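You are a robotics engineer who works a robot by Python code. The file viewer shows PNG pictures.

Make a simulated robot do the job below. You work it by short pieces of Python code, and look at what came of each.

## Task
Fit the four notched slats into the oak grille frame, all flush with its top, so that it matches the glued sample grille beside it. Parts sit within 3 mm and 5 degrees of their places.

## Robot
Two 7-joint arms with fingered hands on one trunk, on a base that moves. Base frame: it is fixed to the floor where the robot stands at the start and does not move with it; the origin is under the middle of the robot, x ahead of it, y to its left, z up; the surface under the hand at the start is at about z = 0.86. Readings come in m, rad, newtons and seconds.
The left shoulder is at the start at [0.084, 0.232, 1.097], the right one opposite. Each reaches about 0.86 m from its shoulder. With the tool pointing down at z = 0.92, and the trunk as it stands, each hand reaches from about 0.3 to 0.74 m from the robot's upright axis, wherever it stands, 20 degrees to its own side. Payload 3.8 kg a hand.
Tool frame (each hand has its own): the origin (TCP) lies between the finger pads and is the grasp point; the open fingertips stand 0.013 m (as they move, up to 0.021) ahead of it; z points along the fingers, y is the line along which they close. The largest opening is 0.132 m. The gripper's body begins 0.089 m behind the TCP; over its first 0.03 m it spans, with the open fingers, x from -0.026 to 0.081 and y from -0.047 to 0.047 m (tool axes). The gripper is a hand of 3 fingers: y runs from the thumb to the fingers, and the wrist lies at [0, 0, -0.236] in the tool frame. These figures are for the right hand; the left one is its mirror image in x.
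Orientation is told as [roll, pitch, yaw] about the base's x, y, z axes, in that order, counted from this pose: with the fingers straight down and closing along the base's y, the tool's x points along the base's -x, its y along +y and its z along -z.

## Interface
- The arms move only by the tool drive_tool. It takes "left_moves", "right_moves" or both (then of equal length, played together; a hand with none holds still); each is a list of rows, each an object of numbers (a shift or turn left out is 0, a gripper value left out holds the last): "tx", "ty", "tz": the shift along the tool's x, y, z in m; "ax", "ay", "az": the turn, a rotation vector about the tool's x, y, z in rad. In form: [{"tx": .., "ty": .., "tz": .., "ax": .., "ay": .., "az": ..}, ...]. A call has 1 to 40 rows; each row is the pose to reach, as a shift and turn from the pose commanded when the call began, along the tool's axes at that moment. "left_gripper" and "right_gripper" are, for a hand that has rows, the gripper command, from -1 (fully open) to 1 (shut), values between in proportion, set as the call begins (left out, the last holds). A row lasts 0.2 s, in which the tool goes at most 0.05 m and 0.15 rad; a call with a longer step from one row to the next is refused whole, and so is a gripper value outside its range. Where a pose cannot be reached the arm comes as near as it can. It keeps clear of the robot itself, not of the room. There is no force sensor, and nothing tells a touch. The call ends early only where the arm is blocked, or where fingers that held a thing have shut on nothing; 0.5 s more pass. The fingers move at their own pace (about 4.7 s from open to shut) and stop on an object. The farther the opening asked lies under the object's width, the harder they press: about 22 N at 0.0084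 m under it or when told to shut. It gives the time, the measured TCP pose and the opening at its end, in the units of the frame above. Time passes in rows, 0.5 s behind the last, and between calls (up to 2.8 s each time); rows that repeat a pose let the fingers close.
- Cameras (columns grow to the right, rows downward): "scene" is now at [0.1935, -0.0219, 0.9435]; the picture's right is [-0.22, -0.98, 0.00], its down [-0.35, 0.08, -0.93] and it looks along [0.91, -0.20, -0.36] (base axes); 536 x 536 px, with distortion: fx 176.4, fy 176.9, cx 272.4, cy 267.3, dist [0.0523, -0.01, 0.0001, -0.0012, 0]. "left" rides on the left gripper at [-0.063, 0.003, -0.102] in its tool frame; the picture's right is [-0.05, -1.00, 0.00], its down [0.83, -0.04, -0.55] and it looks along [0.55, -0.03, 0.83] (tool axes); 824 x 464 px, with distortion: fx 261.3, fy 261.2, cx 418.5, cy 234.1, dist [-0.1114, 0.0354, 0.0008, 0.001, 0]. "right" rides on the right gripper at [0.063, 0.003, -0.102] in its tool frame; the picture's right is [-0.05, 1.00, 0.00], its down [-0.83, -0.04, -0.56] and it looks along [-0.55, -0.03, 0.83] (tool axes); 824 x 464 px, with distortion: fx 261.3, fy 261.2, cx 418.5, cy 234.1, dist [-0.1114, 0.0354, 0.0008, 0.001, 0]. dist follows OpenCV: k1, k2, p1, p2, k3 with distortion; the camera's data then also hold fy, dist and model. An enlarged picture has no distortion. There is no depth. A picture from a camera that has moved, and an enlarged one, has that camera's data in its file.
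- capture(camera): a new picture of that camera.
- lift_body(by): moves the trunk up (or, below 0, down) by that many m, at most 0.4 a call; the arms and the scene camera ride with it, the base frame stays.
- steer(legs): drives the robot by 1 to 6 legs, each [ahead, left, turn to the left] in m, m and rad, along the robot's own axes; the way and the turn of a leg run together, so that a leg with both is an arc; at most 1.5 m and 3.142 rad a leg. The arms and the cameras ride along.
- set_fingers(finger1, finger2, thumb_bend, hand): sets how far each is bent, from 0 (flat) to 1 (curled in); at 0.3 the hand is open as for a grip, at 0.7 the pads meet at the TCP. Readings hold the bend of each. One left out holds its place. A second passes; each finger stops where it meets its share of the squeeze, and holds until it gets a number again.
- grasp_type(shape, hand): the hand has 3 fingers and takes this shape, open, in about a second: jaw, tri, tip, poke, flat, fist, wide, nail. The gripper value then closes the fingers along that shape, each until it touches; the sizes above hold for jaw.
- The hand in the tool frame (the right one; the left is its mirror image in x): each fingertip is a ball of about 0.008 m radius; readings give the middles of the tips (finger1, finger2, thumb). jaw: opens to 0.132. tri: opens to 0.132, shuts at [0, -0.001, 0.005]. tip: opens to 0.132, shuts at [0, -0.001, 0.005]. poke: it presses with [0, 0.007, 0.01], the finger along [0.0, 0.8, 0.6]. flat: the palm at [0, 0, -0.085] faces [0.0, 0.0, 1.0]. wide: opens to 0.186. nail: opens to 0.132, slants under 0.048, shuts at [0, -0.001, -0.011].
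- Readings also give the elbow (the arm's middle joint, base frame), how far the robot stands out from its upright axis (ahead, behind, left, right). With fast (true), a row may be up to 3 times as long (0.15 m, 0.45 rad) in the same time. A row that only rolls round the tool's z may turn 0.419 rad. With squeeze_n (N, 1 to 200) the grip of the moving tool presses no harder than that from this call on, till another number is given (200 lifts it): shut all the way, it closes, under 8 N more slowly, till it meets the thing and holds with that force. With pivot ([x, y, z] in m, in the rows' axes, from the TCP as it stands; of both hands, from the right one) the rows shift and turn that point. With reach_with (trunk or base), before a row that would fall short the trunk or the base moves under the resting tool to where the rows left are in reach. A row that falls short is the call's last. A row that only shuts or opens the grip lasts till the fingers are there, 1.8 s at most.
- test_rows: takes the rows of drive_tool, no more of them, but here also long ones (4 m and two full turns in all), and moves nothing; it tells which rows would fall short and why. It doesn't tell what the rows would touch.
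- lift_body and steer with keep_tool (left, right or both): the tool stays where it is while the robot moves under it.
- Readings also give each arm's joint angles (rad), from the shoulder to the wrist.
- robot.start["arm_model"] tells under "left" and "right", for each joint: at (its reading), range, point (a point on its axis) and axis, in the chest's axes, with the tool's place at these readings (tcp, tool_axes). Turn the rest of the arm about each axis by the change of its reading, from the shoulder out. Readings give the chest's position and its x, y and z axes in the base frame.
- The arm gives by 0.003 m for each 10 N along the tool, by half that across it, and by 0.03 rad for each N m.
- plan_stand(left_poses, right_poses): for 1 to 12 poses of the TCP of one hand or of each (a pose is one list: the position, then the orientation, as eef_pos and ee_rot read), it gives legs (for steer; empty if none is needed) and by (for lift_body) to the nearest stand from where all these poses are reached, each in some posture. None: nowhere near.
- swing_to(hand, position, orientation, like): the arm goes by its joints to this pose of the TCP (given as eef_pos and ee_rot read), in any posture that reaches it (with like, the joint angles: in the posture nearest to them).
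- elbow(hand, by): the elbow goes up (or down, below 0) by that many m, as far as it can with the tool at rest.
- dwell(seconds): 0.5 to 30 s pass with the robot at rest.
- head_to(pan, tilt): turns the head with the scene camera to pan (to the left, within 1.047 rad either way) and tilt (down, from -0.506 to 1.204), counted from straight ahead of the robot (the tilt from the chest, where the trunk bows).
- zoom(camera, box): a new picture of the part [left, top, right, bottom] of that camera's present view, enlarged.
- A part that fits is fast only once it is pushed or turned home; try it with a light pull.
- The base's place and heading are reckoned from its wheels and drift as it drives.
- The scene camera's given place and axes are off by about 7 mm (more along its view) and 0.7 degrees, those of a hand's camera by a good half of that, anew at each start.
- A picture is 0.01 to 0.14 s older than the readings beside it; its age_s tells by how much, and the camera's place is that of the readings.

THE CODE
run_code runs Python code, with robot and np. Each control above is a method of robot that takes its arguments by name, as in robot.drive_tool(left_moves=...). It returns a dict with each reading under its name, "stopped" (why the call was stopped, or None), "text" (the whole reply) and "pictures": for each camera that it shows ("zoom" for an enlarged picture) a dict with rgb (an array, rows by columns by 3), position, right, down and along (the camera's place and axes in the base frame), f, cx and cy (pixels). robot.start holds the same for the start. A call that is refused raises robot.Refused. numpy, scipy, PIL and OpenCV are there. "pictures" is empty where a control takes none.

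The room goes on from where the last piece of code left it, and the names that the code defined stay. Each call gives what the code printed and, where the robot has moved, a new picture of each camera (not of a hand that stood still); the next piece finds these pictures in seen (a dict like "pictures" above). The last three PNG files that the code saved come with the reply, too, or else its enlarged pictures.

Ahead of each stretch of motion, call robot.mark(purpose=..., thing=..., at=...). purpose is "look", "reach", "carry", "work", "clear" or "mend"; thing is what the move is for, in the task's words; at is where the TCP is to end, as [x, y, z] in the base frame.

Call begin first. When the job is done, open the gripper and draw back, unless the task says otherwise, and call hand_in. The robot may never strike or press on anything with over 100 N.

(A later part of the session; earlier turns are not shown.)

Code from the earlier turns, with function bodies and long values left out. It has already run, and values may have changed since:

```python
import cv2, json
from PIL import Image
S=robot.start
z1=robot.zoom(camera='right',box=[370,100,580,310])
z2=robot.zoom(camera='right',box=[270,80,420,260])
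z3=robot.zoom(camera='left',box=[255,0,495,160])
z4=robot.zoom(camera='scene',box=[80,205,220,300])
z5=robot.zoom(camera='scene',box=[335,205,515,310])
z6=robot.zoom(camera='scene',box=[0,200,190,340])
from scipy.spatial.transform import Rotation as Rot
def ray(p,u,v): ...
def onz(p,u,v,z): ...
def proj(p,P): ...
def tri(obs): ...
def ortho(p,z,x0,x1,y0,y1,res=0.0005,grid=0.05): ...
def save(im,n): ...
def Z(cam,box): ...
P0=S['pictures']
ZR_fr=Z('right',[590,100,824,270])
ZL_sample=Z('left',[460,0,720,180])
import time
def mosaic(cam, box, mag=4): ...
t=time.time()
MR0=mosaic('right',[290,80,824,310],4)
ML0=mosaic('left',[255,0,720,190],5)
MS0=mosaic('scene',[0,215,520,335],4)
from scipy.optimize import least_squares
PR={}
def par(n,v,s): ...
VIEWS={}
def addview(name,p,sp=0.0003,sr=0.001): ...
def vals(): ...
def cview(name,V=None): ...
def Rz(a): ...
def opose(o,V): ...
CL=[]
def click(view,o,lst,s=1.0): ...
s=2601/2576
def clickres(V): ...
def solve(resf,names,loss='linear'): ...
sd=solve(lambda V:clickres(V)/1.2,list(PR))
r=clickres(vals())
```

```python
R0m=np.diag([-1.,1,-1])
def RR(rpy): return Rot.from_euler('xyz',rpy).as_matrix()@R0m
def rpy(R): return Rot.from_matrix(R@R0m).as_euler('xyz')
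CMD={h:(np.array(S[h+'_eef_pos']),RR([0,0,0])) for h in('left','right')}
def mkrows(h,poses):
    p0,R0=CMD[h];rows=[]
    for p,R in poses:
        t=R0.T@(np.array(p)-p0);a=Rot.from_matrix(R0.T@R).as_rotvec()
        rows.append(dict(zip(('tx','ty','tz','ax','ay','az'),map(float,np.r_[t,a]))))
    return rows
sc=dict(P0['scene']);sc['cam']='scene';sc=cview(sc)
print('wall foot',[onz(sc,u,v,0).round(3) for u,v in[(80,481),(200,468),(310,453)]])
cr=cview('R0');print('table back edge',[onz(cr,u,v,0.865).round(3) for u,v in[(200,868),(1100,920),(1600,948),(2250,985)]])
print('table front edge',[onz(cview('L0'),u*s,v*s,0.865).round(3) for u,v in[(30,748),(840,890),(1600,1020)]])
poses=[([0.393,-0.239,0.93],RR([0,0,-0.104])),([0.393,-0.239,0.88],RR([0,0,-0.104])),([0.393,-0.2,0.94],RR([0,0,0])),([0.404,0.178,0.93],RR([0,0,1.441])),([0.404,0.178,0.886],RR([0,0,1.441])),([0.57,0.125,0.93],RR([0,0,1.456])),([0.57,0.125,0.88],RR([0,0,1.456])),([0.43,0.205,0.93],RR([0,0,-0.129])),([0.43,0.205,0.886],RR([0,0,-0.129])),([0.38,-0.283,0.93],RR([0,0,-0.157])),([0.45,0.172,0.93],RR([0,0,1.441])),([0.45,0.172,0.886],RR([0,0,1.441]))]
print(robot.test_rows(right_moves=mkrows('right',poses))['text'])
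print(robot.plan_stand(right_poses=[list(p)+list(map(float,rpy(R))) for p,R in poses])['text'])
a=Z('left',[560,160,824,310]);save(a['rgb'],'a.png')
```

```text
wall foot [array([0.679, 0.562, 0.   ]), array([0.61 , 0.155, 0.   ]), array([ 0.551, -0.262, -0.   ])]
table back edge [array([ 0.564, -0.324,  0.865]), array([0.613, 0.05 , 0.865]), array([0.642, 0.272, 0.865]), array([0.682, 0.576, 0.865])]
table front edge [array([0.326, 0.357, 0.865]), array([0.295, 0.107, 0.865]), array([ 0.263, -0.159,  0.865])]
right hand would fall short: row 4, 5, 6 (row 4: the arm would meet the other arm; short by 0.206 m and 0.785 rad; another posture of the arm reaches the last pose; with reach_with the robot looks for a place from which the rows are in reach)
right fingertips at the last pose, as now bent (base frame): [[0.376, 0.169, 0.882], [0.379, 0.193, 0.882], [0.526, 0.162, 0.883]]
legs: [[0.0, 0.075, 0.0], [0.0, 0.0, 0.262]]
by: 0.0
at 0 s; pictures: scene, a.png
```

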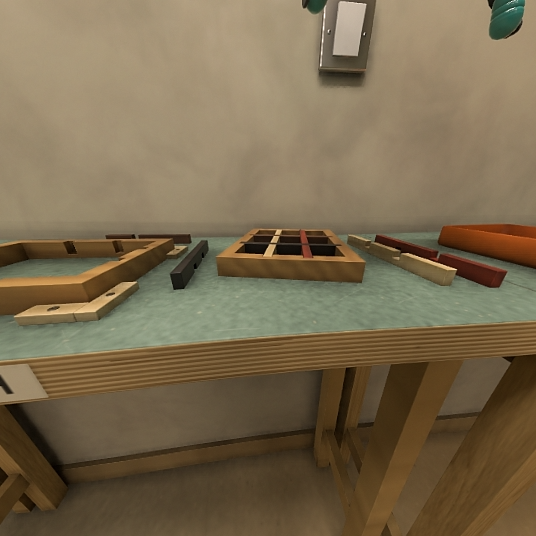

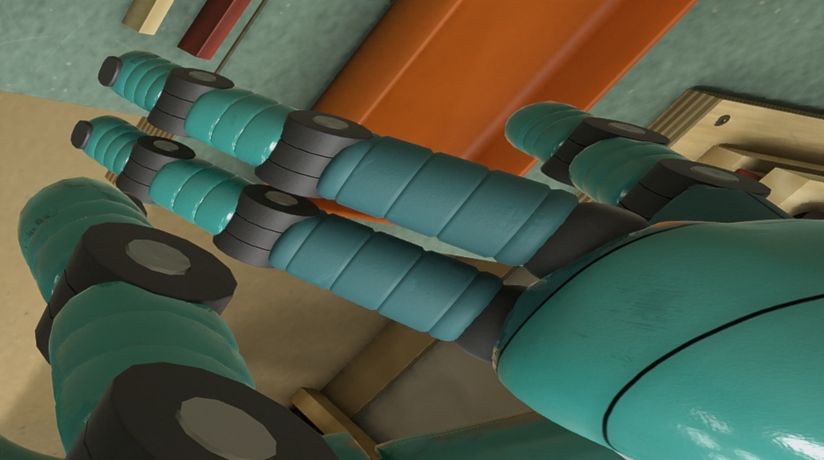

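```python
for park in [([0.40,0.43,1.03],RR([0,0,1.0])),([0.42,0.42,1.05],RR([0,0,0]))]:
    print(robot.test_rows(right_moves=mkrows('right',poses),left_moves=mkrows('left',[park]*len(poses)))['text'])
lp=[([0.42,0.40,1.03],RR([0,0,0.7])),([0.57,0.125,0.93],RR([0,0,1.456])),([0.57,0.125,0.88],RR([0,0,1.456])),([0.43,0.205,0.93],RR([0,0,-0.129])),([0.43,0.205,0.886],RR([0,0,-0.129])),([0.427,0.026,0.93],RR([0,0,-0.07])),([0.427,0.026,0.88],RR([0,0,-0.07]))]
print(robot.test_rows(left_moves=mkrows('left',lp),right_moves=mkrows('right',[([0.38,-0.283,0.95],RR([0,0,0]))]*len(lp)))['text'])
AM=S['arm_model']
def fk(h,q,rd):
    m=AM[h];pts=[np.array(p,float) for p in m['point']];ax=[np.array(a,float) for a in m['axis']];tcp=np.array(m['tcp'],float);TA=np.array(m['tool_axes'],float).T
    for i in range(7):
        Rr=Rot.from_rotvec(ax[i]/np.linalg.norm(ax[i])*(q[i]-m['at'][i])).as_matrix();o=pts[i]
        for j in range(i+1,7): pts[j]=o+Rr@(pts[j]-o);ax[j]=Rr@ax[j]
        tcp=o+Rr@(tcp-o);TA=Rr@TA
    C=np.array(rd['chest axes']).T;c=np.array(rd['chest position'])
    return c+C@tcp,C@TA,[c+C@p for p in pts]
for h in('left','right'):
    t_,R_,pts=fk(h,S[h+'_joint angles'],S);print(h,t_.round(4),np.round(pts,3).tolist())
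a=Z('scene',[290,0,400,90]);save(a['rgb'],'a.png');ZS_sw=a
a=Z('left',[660,200,824,440]);save(a['rgb'],'b.png')
```

```text
every row is in reach
left fingertips at the last pose, as now bent (base frame): [[0.344, 0.479, 1.026], [0.331, 0.458, 1.026], [0.463, 0.388, 1.027]]
right fingertips at the last pose, as now bent (base frame): [[0.376, 0.169, 0.882], [0.379, 0.193, 0.882], [0.526, 0.162, 0.883]]
every row is in reach
left fingertips at the last pose, as now bent (base frame): [[0.431, 0.493, 1.046], [0.407, 0.493, 1.046], [0.42, 0.344, 1.047]]
right fingertips at the last pose, as now bent (base frame): [[0.376, 0.169, 0.882], [0.379, 0.193, 0.882], [0.526, 0.162, 0.883]]
every row is in reach
left fingertips at the last pose, as now bent (base frame): [[0.444, 0.098, 0.876], [0.42, 0.099, 0.876], [0.422, -0.05, 0.877]]
right fingertips at the last pose, as now bent (base frame): [[0.369, -0.21, 0.946], [0.393, -0.21, 0.946], [0.381, -0.359, 0.947]]
left [0.3626 0.0815 1.193 ] [[0.057, 0.175, 1.069], [0.083, 0.233, 1.096], [0.154, 0.273, 1.149], [0.323, 0.341, 1.285], [0.351, 0.264, 1.343], [0.362, 0.082, 1.429], [0.362, 0.082, 1.374]]
right [ 0.3331 -0.1634  1.0683] [[0.057, -0.173, 1.069], [0.086, -0.234, 1.086], [0.157, -0.297, 1.103], [0.335, -0.426, 1.163], [0.351, -0.345, 1.219], [0.333, -0.163, 1.305], [0.333, -0.163, 1.25]]
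at 0 s; pictures: scene, a.png, b.png
```

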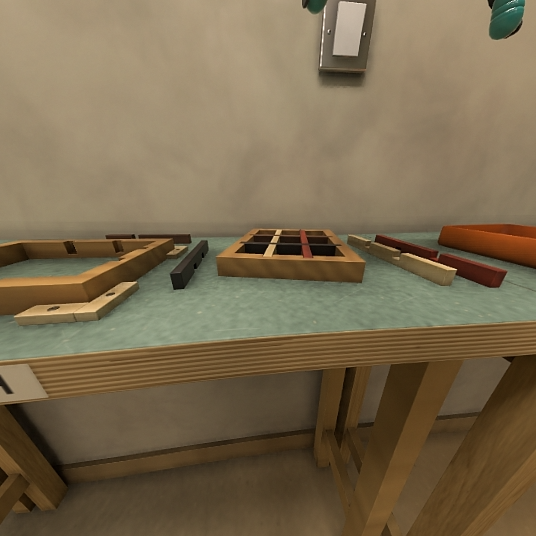

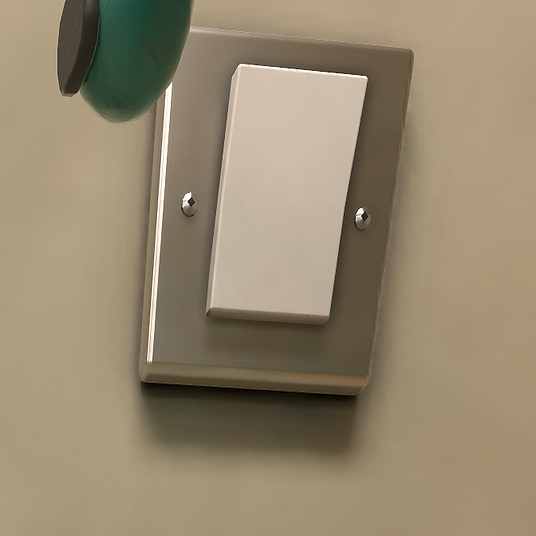

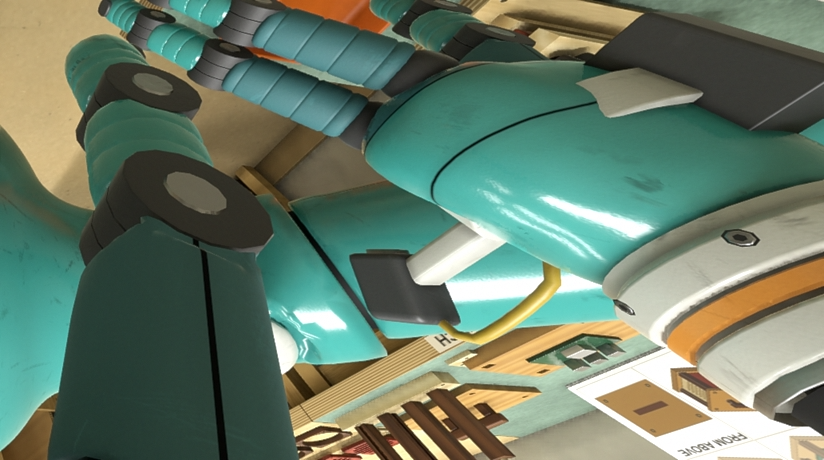

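```python
from scipy.spatial.transform import Slerp
def gv(w): return float(1-2*w/0.132)
def path(h,wps,n=None,vmax=0.04,wmax=0.13,blend=0.03):
    # smooth path from the commanded pose through waypoints (corners rounded), eased at both ends
    P=[CMD[h][0]]+[np.array(w[0],float) for w in wps];Rs=Rot.from_matrix([CMD[h][1]]+[w[1] for w in wps])
    seg=[max(np.linalg.norm(P[i+1]-P[i]),(Rs[i].inv()*Rs[i+1]).magnitude()*vmax/wmax,1e-6) for i in range(len(wps))]
    cs=np.r_[0,np.cumsum(seg)];L=cs[-1];sl=Slerp(cs,Rs);P=np.array(P)
    def lin(s_): s_=np.clip(s_,0,L);return np.stack([np.interp(s_,cs,P[:,k]) for k in range(3)],-1),sl(s_)
    if n is None: n=max(2,int(np.ceil(L/vmax))+3)
    k=np.arange(n)+0.5;ramp=min(3.0,n/2);v=np.minimum(1,np.minimum(k,n-k)/ramp);ss=np.cumsum(v)/v.sum()*L
    out=[]
    for s_ in ss:
        bw=max(min(blend,s_,L-s_),0);p,r=lin(s_+np.linspace(-bw,bw,9));out.append((p.mean(0),r.mean().as_matrix()))
    out[-1]=(P[-1],wps[-1][1]);return out
RD=S;LOG=[]
def drive(right=None,left=None,**kw):
    global RD
    a={}
    if right: a['right_moves']=mkrows('right',right)
    if left: a['left_moves']=mkrows('left',left)
    r=robot.drive_tool(**a,**kw);RD=r
    for h,ps in(('right',right),('left',left)):
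        if ps:
            CMD[h]=(np.array(ps[-1][0],float),ps[-1][1])
            print(h,'cmd',CMD[h][0].round(4),rpy(CMD[h][1]).round(4),'read',r[h+'_eef_pos'],r[h+'_ee_rot'],'w',r[h+'_grip_width'],r[h+'_fingertips'])
    LOG.append(({h:(CMD[h][0].copy(),CMD[h][1].copy()) for h in CMD},{k:v for k,v in r.items() if k not in('pictures','text')}))
    print('stopped',r['stopped'],'clock',r['clock'],'chest',r.get('chest position'),'base',r.get('robot x, y, heading'))
    return r
V=vals()
pre=np.array([V['creamx'],V['creamy'],0.925]);Rg=RR([0,0,V['creamr']])
rp=path('right',[(pre+[0,0,0.035],Rg),(pre,Rg)],n=16)
lp=path('left',[([0.45,0.39,1.02],RR([0,0,1.44]))],n=16)
print(robot.test_rows(right_moves=mkrows('right',rp),left_moves=mkrows('left',lp))['text'])
robot.mark(purpose='reach',thing='cream slat',at=pre.tolist())
r=drive(rp,lp,right_gripper=gv(0.032))
print(r['text'])
```

```text
every row is in reach
left fingertips at the last pose, as now bent (base frame): [[0.378, 0.41, 1.016], [0.375, 0.386, 1.016], [0.524, 0.379, 1.017]]
right fingertips at the last pose, as now bent (base frame): [[0.391, -0.164, 0.921], [0.414, -0.167, 0.921], [0.387, -0.314, 0.922]]
right cmd [ 0.3935 -0.2387  0.925 ] [ 0.      0.     -0.1042] read [0.3953, -0.2386, 0.9251] [-0.001, -0.003, -0.102] w 0.0311 [[0.0116, 0.0242, 0.0045], [-0.0117, 0.024, 0.0054], [-0.0004, -0.0245, 0.0037]]
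left cmd [0.45 0.39 1.02] [0.   0.   1.44] read [0.4497, 0.388, 1.02] [0.003, 0.001, 1.441] w 0.1318 [[-0.012, 0.074, 0.0049], [0.0122, 0.0743, 0.005], [0.0, -0.075, 0.0037]]
stopped None clock 3.6 chest [0.0395, 0.0008, 1.0785] base [-0.0003, -0.0024, -0.001]
clock: 3.6
left_eef_pos: [0.4497, 0.388, 1.02]
left_ee_rot: [0.003, 0.001, 1.441]
left_grip_width: 0.1318
left_shape: jaw
left_bend: [0.3, 0.3, 0.3]
left_fingertips: [[-0.012, 0.074, 0.0049], [0.0122, 0.0743, 0.005], [0.0, -0.075, 0.0037]]
left_joint angles: [2.173, 1.752, -1.374, 1.812, -1.22, 1.775, 0.445]
left_elbow: [0.1895, 0.5237, 1.1872]
right_eef_pos: [0.3953, -0.2386, 0.9251]
right_ee_rot: [-0.001, -0.003, -0.102]
right_grip_width: 0.0311
right_shape: jaw
right_bend: [0.6, 0.6, 0.6]
right_fingertips: [[0.0116, 0.0242, 0.0045], [-0.0117, 0.024, 0.0054], [-0.0004, -0.0245, 0.0037]]
right_joint angles: [1.691, 1.499, -0.92, 2.257, 1.808, -1.662, -0.272]
right_elbow: [0.2599, -0.5036, 1.1294]
left joints allow a turn about the tool's z of: [3.316, -2.443]
right joints allow a turn about the tool's z of: [3.316, -2.793]
trunk travel left (down, up): [-0.379, 0.103]
robot x, y, heading: [-0.0003, -0.0024, -0.001]
stands out: [0.536, 0.28, 0.596, 0.567]
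chest position: [0.0395, 0.0008, 1.0785]
chest axes: [[0.8965, 0.0, -0.443], [0.0, 1.0, 0.0], [0.443, 0.0, 0.8965]]
head pan, tilt: [-0.22, 0.372]
at 4 s; pictures: scene, right, left
```

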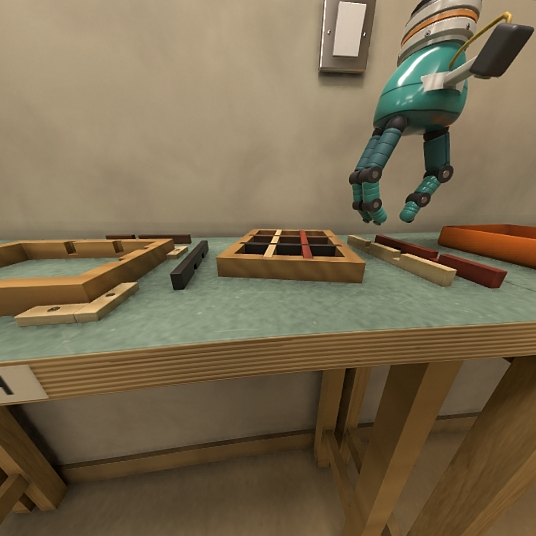

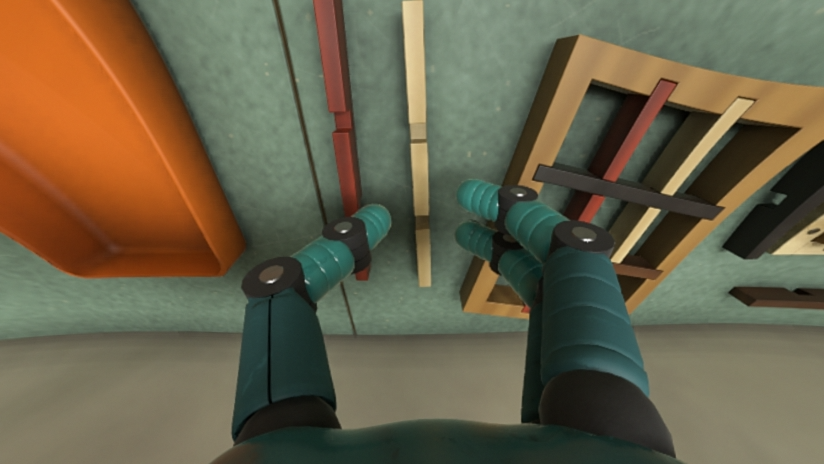

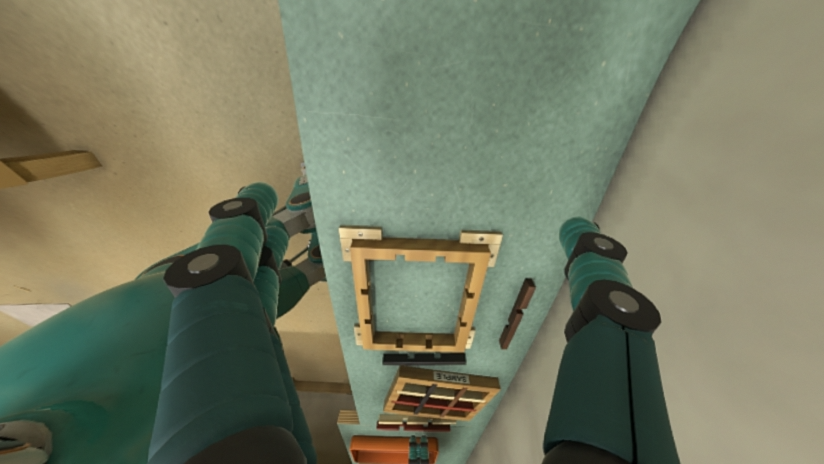

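```python
MR1=mosaic('right',[300,0,824,340],3);ML1=mosaic('left',[330,220,545,440],6);MS1=mosaic('scene',[335,150,515,300],6)
addview('R1',MR1,0.0007,0.0015);addview('L1',ML1,0.0007,0.0015);addview('S1',MS1)
for v in('R0','L0'):
    for i in range(3): PR[f'{v}t{i}'][2]=0.0007;PR[f'{v}w{i}'][2]=0.0015
print(MR1['rgb'].shape,ML1['rgb'].shape,MS1['rgb'].shape,MS1['position'],MS1['along'])
save(MR1['rgb'],'MR1.png');save(ML1['rgb'],'ML1.png');save(MS1['rgb'],'MS1.png')
```

```text
(1116, 1712, 3) (1419, 1472, 3) (879, 1032, 3) [ 0.1936 -0.0219  0.944 ] [ 0.9095 -0.2031 -0.3626]
at 4 s; pictures: MR1.png, ML1.png, MS1.png
```

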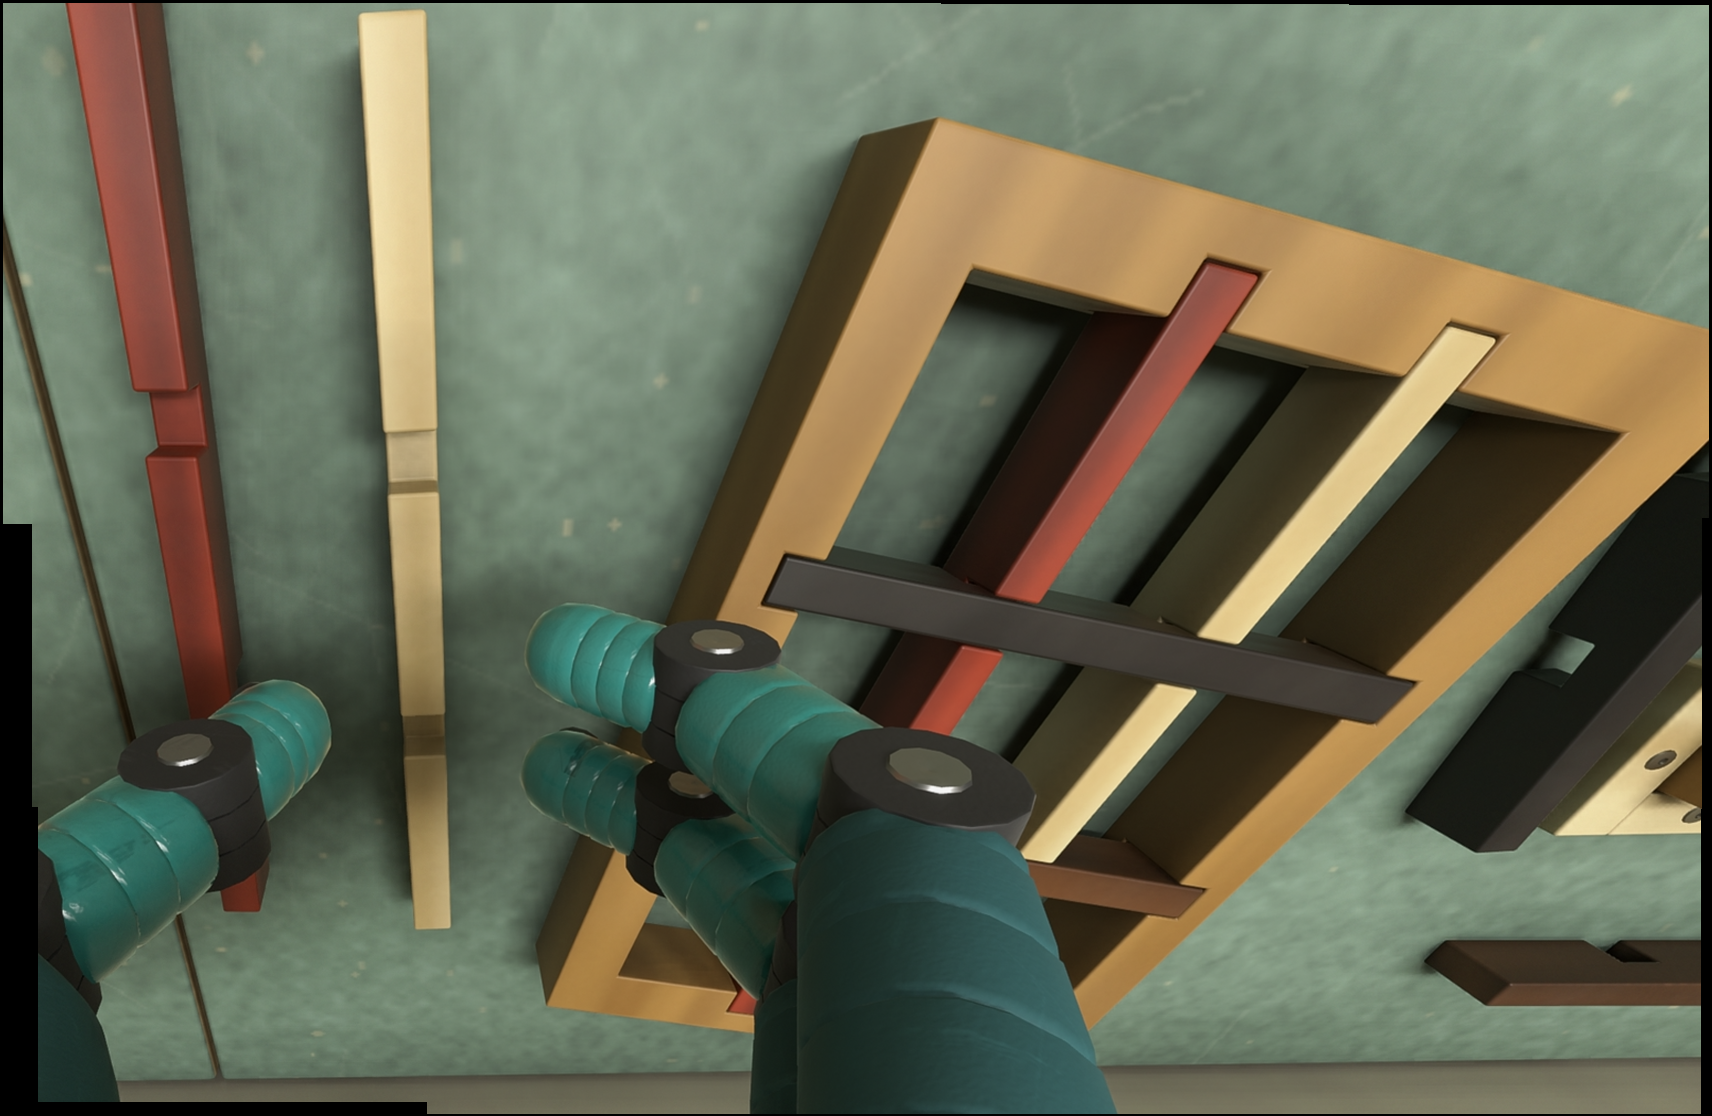

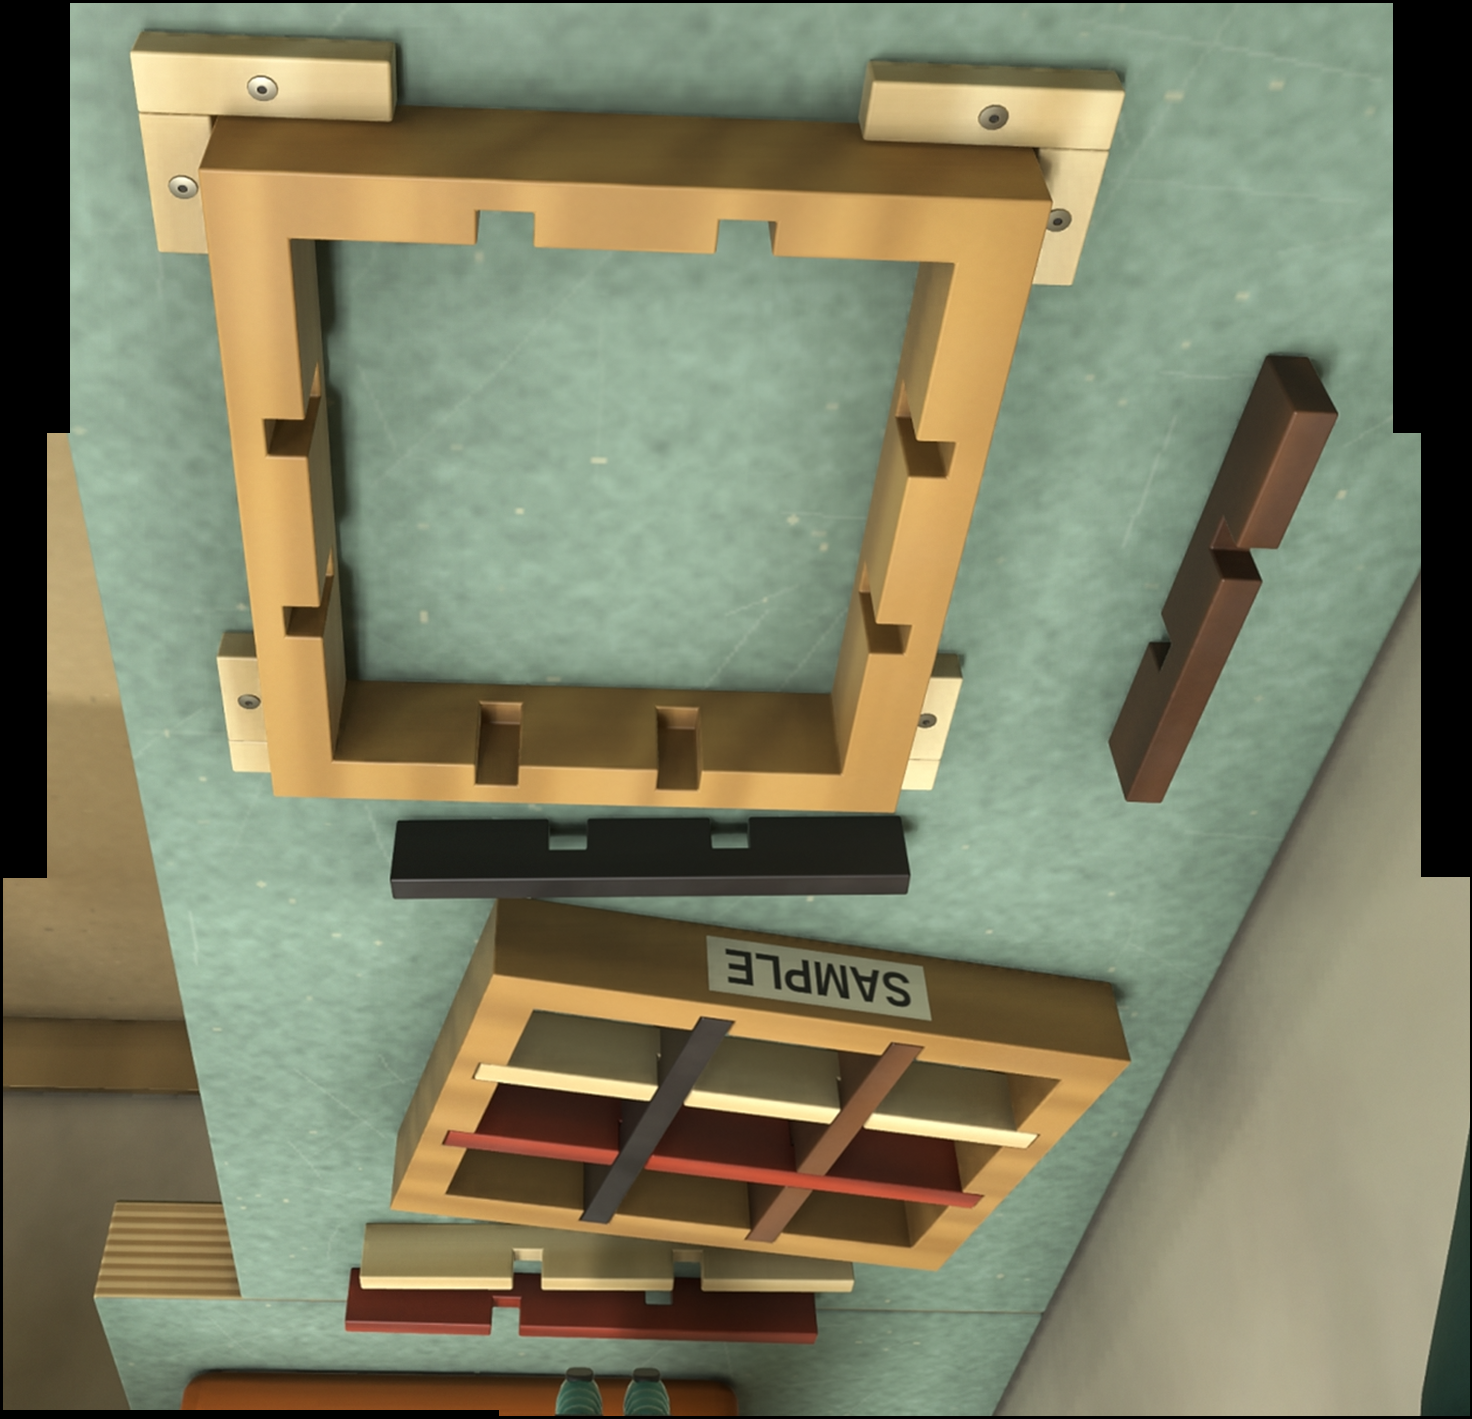

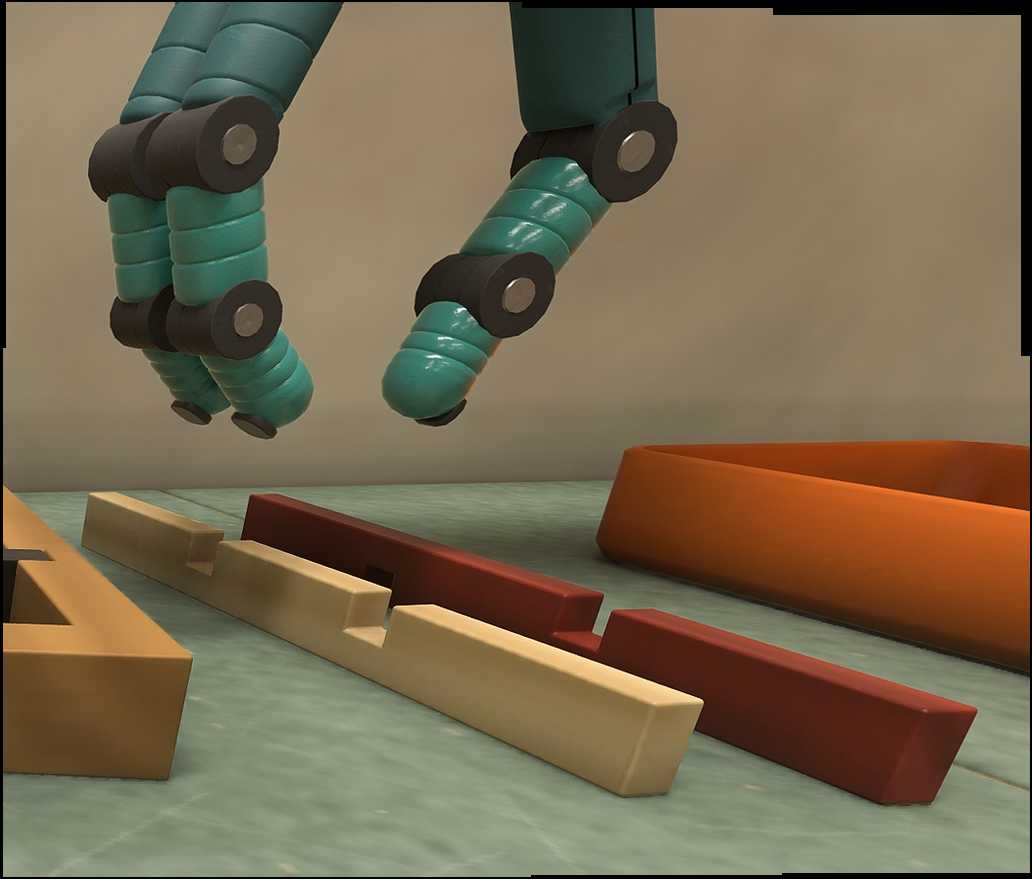

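```python
from scipy.ndimage import map_coordinates,gaussian_filter1d
click('R1','sample',[('B,-A,H',938,119),('B,-A,0',861,137),('b,-a,H',972,265),('-b,-a,H',1626,432),('B,A,H',547,1005),('B,A,0',535,944),('b,a,H',618,975)])
click('R1','cream',[('-L1,-t/2,h',360,13),('-L1,t/2,h',426,10),('L1,t/2,h',450,928),('L1,-t/2,h',415,929)])
click('R1','red',[('L1,t/2,h',260,911),('L1,-t/2,h',224,911)])
click('R1','black',[('L2,-t/2,0',1406,812),('L2,-t/2,h',1478,852),('L2,t/2,h',1514,851)])
click('R1','brown',[('-L2,t/2,0',1446,940),('-L2,-t/2,0',1425,962),('-L2,-t/2,h',1486,1005),('-L2,t/2,h',1509,984)])
click('L1','frame',[('-B,A,H',200,168),('B,A,H',1052,201),('B,-A,H',896,812),('-B,-A,H',274,795),('-b,a,H',289,238),('b,a,H',954,263),('b,-a,H',840,774),('-b,-a,H',332,760),('b,-a,0',831,693),('-b,-a,0',346,680)])
click('L1','brown',[('L2,t/2,0',1267,354),('L2,-t/2,0',1308,357),('L2,t/2,h',1296,411),('L2,-t/2,h',1338,413),('-L2,t/2,h',1127,801),('-L2,-t/2,h',1161,803),('-L2,t/2,0',1109,742)])
click('L1','black',[('-L2,t/2,0',397,821),('L2,t/2,0',902,816),('-L2,-t/2,h',393,898),('L2,-t/2,h',908,893)])
click('L1','sample',[('-B,-A,0',497,898),('-B,-A,H',494,974),('-B,A,0',1112,983),('-B,A,H',1131,1061),('B,A,H',937,1270),('B,-A,H',391,1208)])
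click('L1','cream',[('-L1,t/2,0',367,1222),('-L1,-t/2,h',361,1287),('L1,-t/2,h',852,1291)])
click('L1','red',[('-L1,-t/2,h',346,1330),('L1,-t/2,h',815,1342)])
click('S1','cream',[('-L1,t/2,h',652,707),('-L1,-t/2,h',704,700),('-L1,t/2,0',621,797),('-L1,-t/2,0',669,793),('L1,t/2,h',88,493),('L1,t/2,0',81,547)])
click('S1','red',[('-L1,t/2,h',927,714),('-L1,-t/2,h',978,709),('-L1,t/2,0',882,804),('-L1,-t/2,0',932,802),('L1,t/2,h',250,495)])
click('S1','sample',[('B,-A,H',193,657),('B,-A,0',169,779)])
# fingertip observations: (view, reading, tip index, u, v)
TIP=[('R1',RD,0,578,655),('R1',RD,1,569,777),('R1',RD,2,280,731),('S1',RD,0,274,392),('S1',RD,2,425,384)]
def tipw(rd,i,h='right'): return np.array(rd[h+'_eef_pos'])+RR(rd[h+'_ee_rot'])@np.array(rd[h+'_fingertips'][i])
def tipres(V):
    return np.array([proj(cview(VIEWS[v],V),tipw(rd,i))-[u,w] for v,rd,i,u,w in TIP])
sd=solve(lambda V:np.r_[clickres(V).ravel()/1.3],list(PR))
print('tips w/o',tipres(vals()).round(1).tolist())
def show(names): print('; '.join(f'{n} {PR[n][0]*1000:.2f}±{sd.get(n,0)*1000:.2f}' for n in names))
show(['z0','A','creamx','creamy','creamr']+[f'right{k}{i}' for k in 'tw' for i in range(3)])
sd=solve(lambda V:np.r_[clickres(V).ravel()/1.3,tipres(V).ravel()/6],list(PR))
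r=clickres(vals());print('rms',np.sqrt((r**2).mean()),'tips',tipres(vals()).round(1).tolist())
show(list(PR))
```

```text
tips w/o [[0.8, -15.7], [-1.5, -15.9], [-1.3, -9.0], [-1.6, 10.3], [2.5, 5.7]]
z0 862.76±2.62; A 99.33±0.33; creamx 394.84±1.66; creamy -239.18±1.81; creamr -106.05±2.96; rightt0 -0.86±1.67; rightt1 2.54±1.82; rightt2 -3.95±2.32; rightw0 0.07±1.48; rightw1 1.39±1.86; rightw2 0.34±2.47
rms 0.8858003753458362 tips [[1.7, -3.7], [-0.6, -4.3], [-2.4, 3.3], [-2.9, 1.9], [0.8, -2.2]]
z0 861.11±0.87; A 99.26±0.20; B 79.37±0.17; a 83.73±0.17; b 63.74±0.14; H 23.10±0.11; d 8.51±0.09; w 10.65±0.13; p1 30.00±0.19; p2 -29.89±0.16; q1 22.95±0.14; q2 -22.96±0.13; t 9.43±0.08; h 17.04±0.09; L1 91.45±0.19; L2 71.64±0.16; n 11.00±20.00; framex 428.11±0.70; framey 177.03±0.65; framer -131.94±1.79; samplex 447.37±0.72; sampley -111.78±0.59; sampler -1917.07±1.87; creamx 393.70±0.77; creamy -239.00±0.71; creamr -107.45±2.03; redx 380.09±0.81; redy -283.85±0.77; redr -160.05±2.14; blackx 428.13±0.66; blacky 27.66±0.55; blackr -70.28±2.25; brownx 571.01±0.85; browny 127.21±0.72; brownr 1419.03±2.43; scenet0 1.44±0.66; scenew0 -0.65±1.15; scenet1 2.31±0.78; scenew1 11.68±1.83; scenet2 -10.63±0.75; scenew2 5.01±1.11; leftt0 -3.51±0.85; leftw0 1.74±1.25; leftt1 -3.76±0.84; leftw1 3.29±1.49; leftt2 5.88±1.08; leftw2 5.67±1.74; rightt0 -0.74±0.53; rightw0 0.13±1.48; rightt1 0.51±0.55; rightw1 0.61±1.46; rightt2 -3.07±0.96; rightw2 1.43±1.77; R0t0 -0.15±0.48; R0w0 -0.39±1.24; R0t1 0.37±0.50; R0w1 -0.16±1.11; R0t2 0.29±0.52; R0w2 -0.51±1.09; L0t0 0.03±0.66; L0w0 0.63±1.24; L0t1 0.10±0.66; L0w1 0.49±1.14; L0t2 -0.15±0.57; L0w2 0.00±1.09; S0t0 0.03±0.25; S0w0 -0.27±0.86; S0t1 0.04±0.25; S0w1 -0.00±0.83; S0t2 -0.06±0.25; S0w2 -0.02±0.86; R1t0 0.21±0.50; R1w0 0.16±1.26; R1t1 0.04±0.51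; R1w1 0.27±1.12; R1t2 -0.27±0.53; R1w2 0.74±1.09; L1t0 -0.22±0.67; L1w0 -0.47±1.21; L1t1 -0.30±0.66; L1w1 -0.19±1.14; L1t2 0.30±0.57; L1w2 0.51±1.09; S1t0 -0.00±0.25; S1w0 0.27±0.87; S1t1 -0.03±0.25; S1w1 0.19±0.83; S1t2 0.03±0.25; S1w2 0.10±0.86
at 4 s; pictures: none, as the robot has not moved
```

```python
def totool(P,rd=None,h='right'):
    rd=rd or RD;return RR(rd[h+'_ee_rot']).T@(np.array(P)-rd[h+'_eef_pos'])
c1,c2=cview('R1'),cview('S1');raw=dict(seen['right']);raw['cam']='right';raw=cview(raw)
for n,a,b in[('thumbDIP',(c1,185,748),(c2,519,296)),('f1DIP',(c1,717,641),(c2,249,320)),('f1PIP',(c1,930,768),(c2,239,145)),('thumbPIP',(raw,271,273),(c2,637,151)),('thumbtip',(c1,280,731),(c2,425,384)),('f1tip',(c1,578,655),(c2,274,392))]:
    X,e=tri([a,b]);print(n,totool(X).round(4),e)
# side view of thumb and finger on their own planes
Rt=RR(RD['right_ee_rot']);pt=np.array(RD['right_eef_pos'])
def planeview(c,org,ex,ey,w,h,res):
    X,Y=np.meshgrid((np.arange(w)-w/2)*res,(np.arange(h)-h/2)*res)
    uv=proj(c,org+X[...,None]*ex+Y[...,None]*ey).astype(np.float32)
    return cv2.remap(np.ascontiguousarray(c['rgb']),uv[...,0],uv[...,1],cv2.INTER_CUBIC)
A_=planeview(c2,pt+Rt@[0.012,0,0],-Rt[:,1],Rt[:,2],1200,600,1e-4);B_=planeview(c2,pt,-Rt[:,1],Rt[:,2],1200,600,1e-4);A_[:,600:]=B_[:,600:]
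for k in range(0,1200,100): cv2.line(A_,(k,0),(k,600),(255,255,255),1)
for k in range(0,600,100): cv2.line(A_,(0,k),(1200,k),(255,255,255),1)
save(A_,'a.png')
V=vals()
for o in('cream','red'):
    R_,T_=opose(o,V);print(o,[totool(R_@[x,0,V['h']]+T_).round(4) for x in(-0.09,0,0.09)])
R_,T_=opose('sample',V);print([totool(R_@[V['B'],y,V['H']]+T_).round(4) for y in(-0.03,0,0.03)])
```

```text
thumbDIP [ 0.0096 -0.0328 -0.0157] [0. 0.]
f1DIP [ 0.0199  0.0391 -0.0116] [0. 0.]
f1PIP [ 0.0206  0.049  -0.0438] [0. 0.]
thumbPIP [ 0.0108 -0.0504 -0.0448] [0.0002 0.0002]
thumbtip [ 0.0001 -0.0239  0.004 ] [0.0001 0.0001]
f1tip [0.0116 0.0239 0.0038] [0.0003 0.0003]
cream [array([ 0.0917, -0.    ,  0.0467]), array([ 0.0017, -0.0005,  0.047 ]), array([-0.0883, -0.001 ,  0.0472])]
red [array([ 0.1005, -0.0413,  0.0467]), array([ 0.0107, -0.0465,  0.047 ]), array([-0.0792, -0.0517,  0.0472])]
[array([0.0095, 0.0617, 0.0408]), array([-0.0196,  0.0545,  0.0409]), array([-0.0487,  0.0472,  0.041 ])]
at 4 s; pictures: a.png
```

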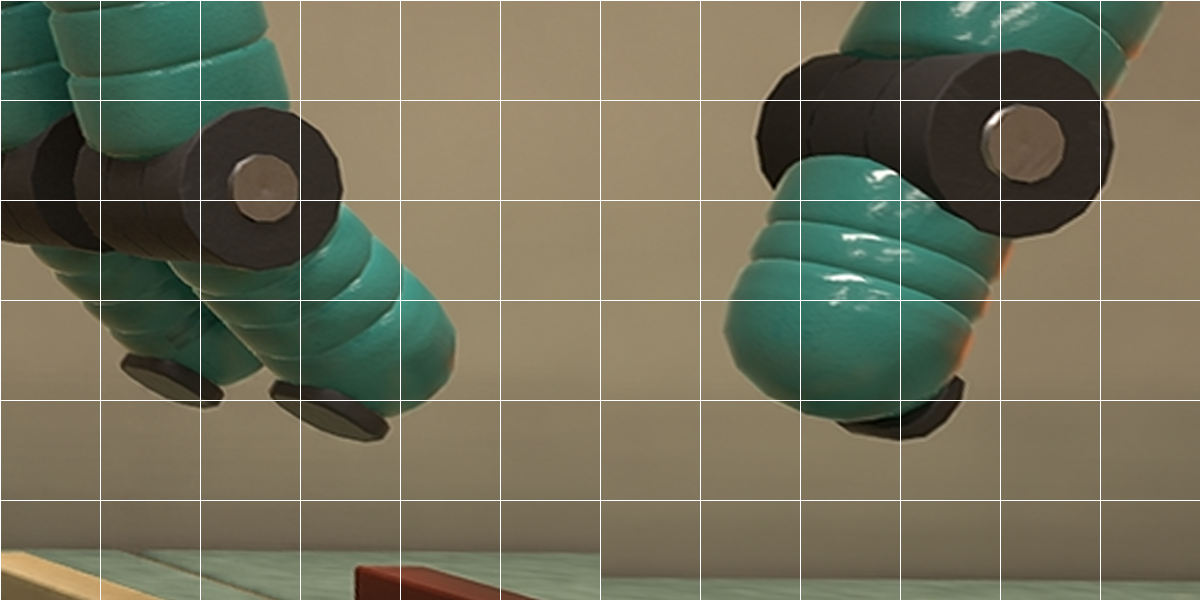

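```python
g=np.array([0.3928,-0.2390,0.878]);Rg=RR([0,0,-0.1085])
robot.mark(purpose='reach',thing='cream slat',at=g.tolist())
r=drive(path('right',[(g,Rg)],n=4),right_gripper=gv(0.022))
r=drive([(g,Rg)],right_gripper=1,squeeze_n=14)
print(r['right_bend'])
a=Z('scene',[350,205,460,295]);save(a['rgb'],'a.png')
a=Z('right',[320,150,530,290]);save(a['rgb'],'b.png')
```

```text
right cmd [ 0.3928 -0.239   0.878 ] [ 0.      0.     -0.1085] read [0.3937, -0.2389, 0.8782] [0.001, -0.003, -0.109] w 0.022 [[0.0117, 0.0189, 0.0057], [-0.012, 0.0195, 0.005], [-0.0001, -0.0197, 0.0045]]
stopped None clock 4.7 chest [0.0398, 0.0004, 1.0781] base [-0.0003, -0.0024, -0.001]
right cmd [ 0.3928 -0.239   0.878 ] [ 0.      0.     -0.1085] read [0.3937, -0.2388, 0.8783] [0.001, -0.003, -0.109] w 0.0072 [[0.0118, 0.0096, 0.0047], [-0.0123, 0.009, 0.005], [-0.0003, -0.0121, 0.004]]
stopped None clock 6.2 chest [0.0399, 0.0005, 1.0782] base [-0.0003, -0.0024, -0.001]
[0.69, 0.69, 0.67]
at 6 s; pictures: scene, right, a.png, b.png
```

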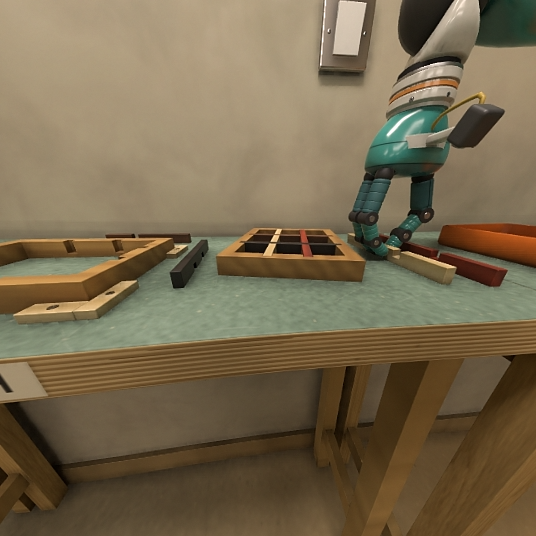

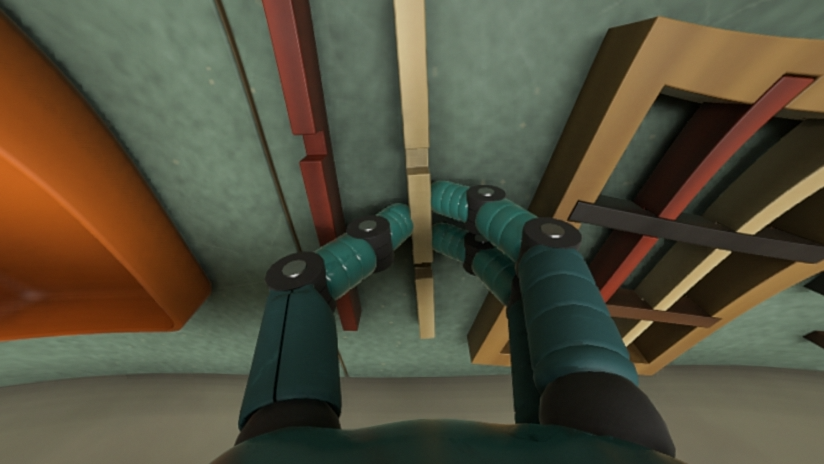

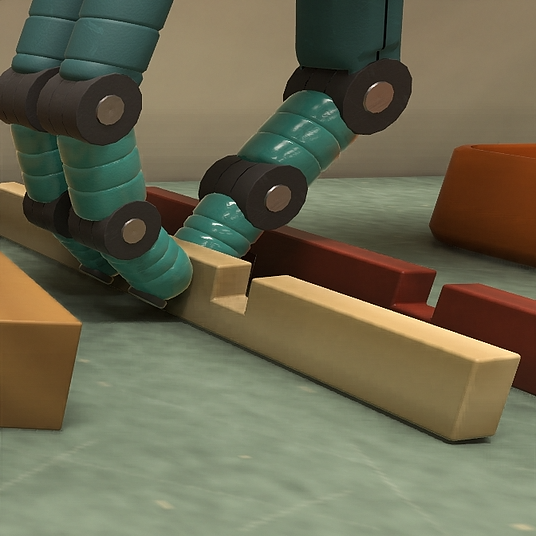

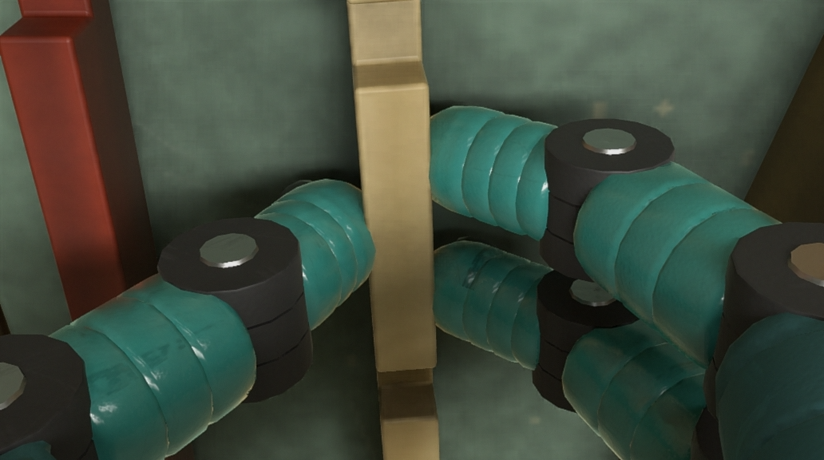

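```python
V=vals();Rf,Tf=opose('frame',V)
Rp=RR([0,0,V['framer']+np.pi/2])
hov=Rf@[-0.023-0.0013,0,0]+Tf;hov[2]=0.910
rp=path('right',[(g+[0,0,0.057],Rg),(hov+[0,-0.03,0.025],Rp),(hov,Rp)],vmax=0.036)
print(len(rp),[p.round(3).tolist() for p,_ in rp[:5]])
print(robot.test_rows(right_moves=mkrows('right',rp))['text'])
robot.mark(purpose='carry',thing='cream slat',at=hov.tolist())
r=drive(rp)
print(r['right_joint angles'],r['right_elbow'])
```

```text
18 [[0.393, -0.239, 0.884], [0.393, -0.239, 0.901], [0.393, -0.233, 0.924], [0.394, -0.211, 0.935], [0.395, -0.18, 0.935]]
every row is in reach
right fingertips at the last pose, as now bent (base frame): [[0.395, 0.169, 0.906], [0.398, 0.193, 0.906], [0.417, 0.178, 0.907]]
right cmd [0.404  0.1802 0.91  ] [0.     0.     1.4389] read [0.4063, 0.1806, 0.9096] [-0.004, 0.004, 1.439] w 0.0072 [[0.0118, 0.0096, 0.0047], [-0.0123, 0.009, 0.005], [-0.0003, -0.0128, 0.0046]]
stopped None clock 10.2 chest [0.0399, 0.0005, 1.0783] base [-0.0003, -0.0024, -0.001]
[2.162, 0.178, -1.204, 1.319, 1.618, -1.677, -1.401] [0.3868, -0.1147, 1.1155]
at 10 s; pictures: scene, right
```

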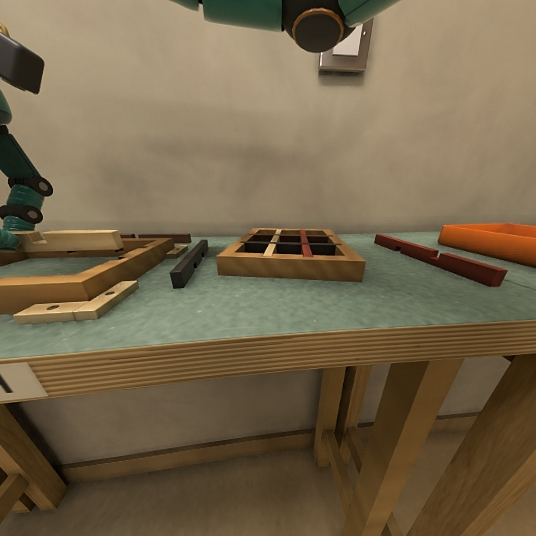

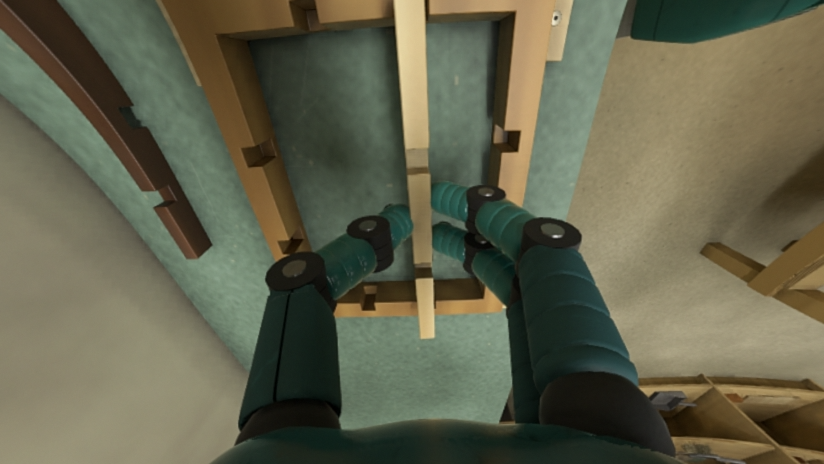

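```python
def snap(k,rbox=[150,0,570,345],lbox=[335,225,540,365],sbox=[0,205,180,320]):
    out=[]
    for c,b,m,sp,sr in(('right',rbox,3,0.0007,0.002),('left',lbox,6,0.0007,0.002),('scene',sbox,6,0.0003,0.001)):
        if b is None: continue
        n=c[0].upper()+str(k);M=mosaic(c,b,m);addview(n,M,sp,sr);save(M['rgb'],f'M{n}.png');out.append(n)
    return out
snap(2);RD2=RD
```

```text
at 10 s; pictures: MR2.png, ML2.png, MS2.png
```

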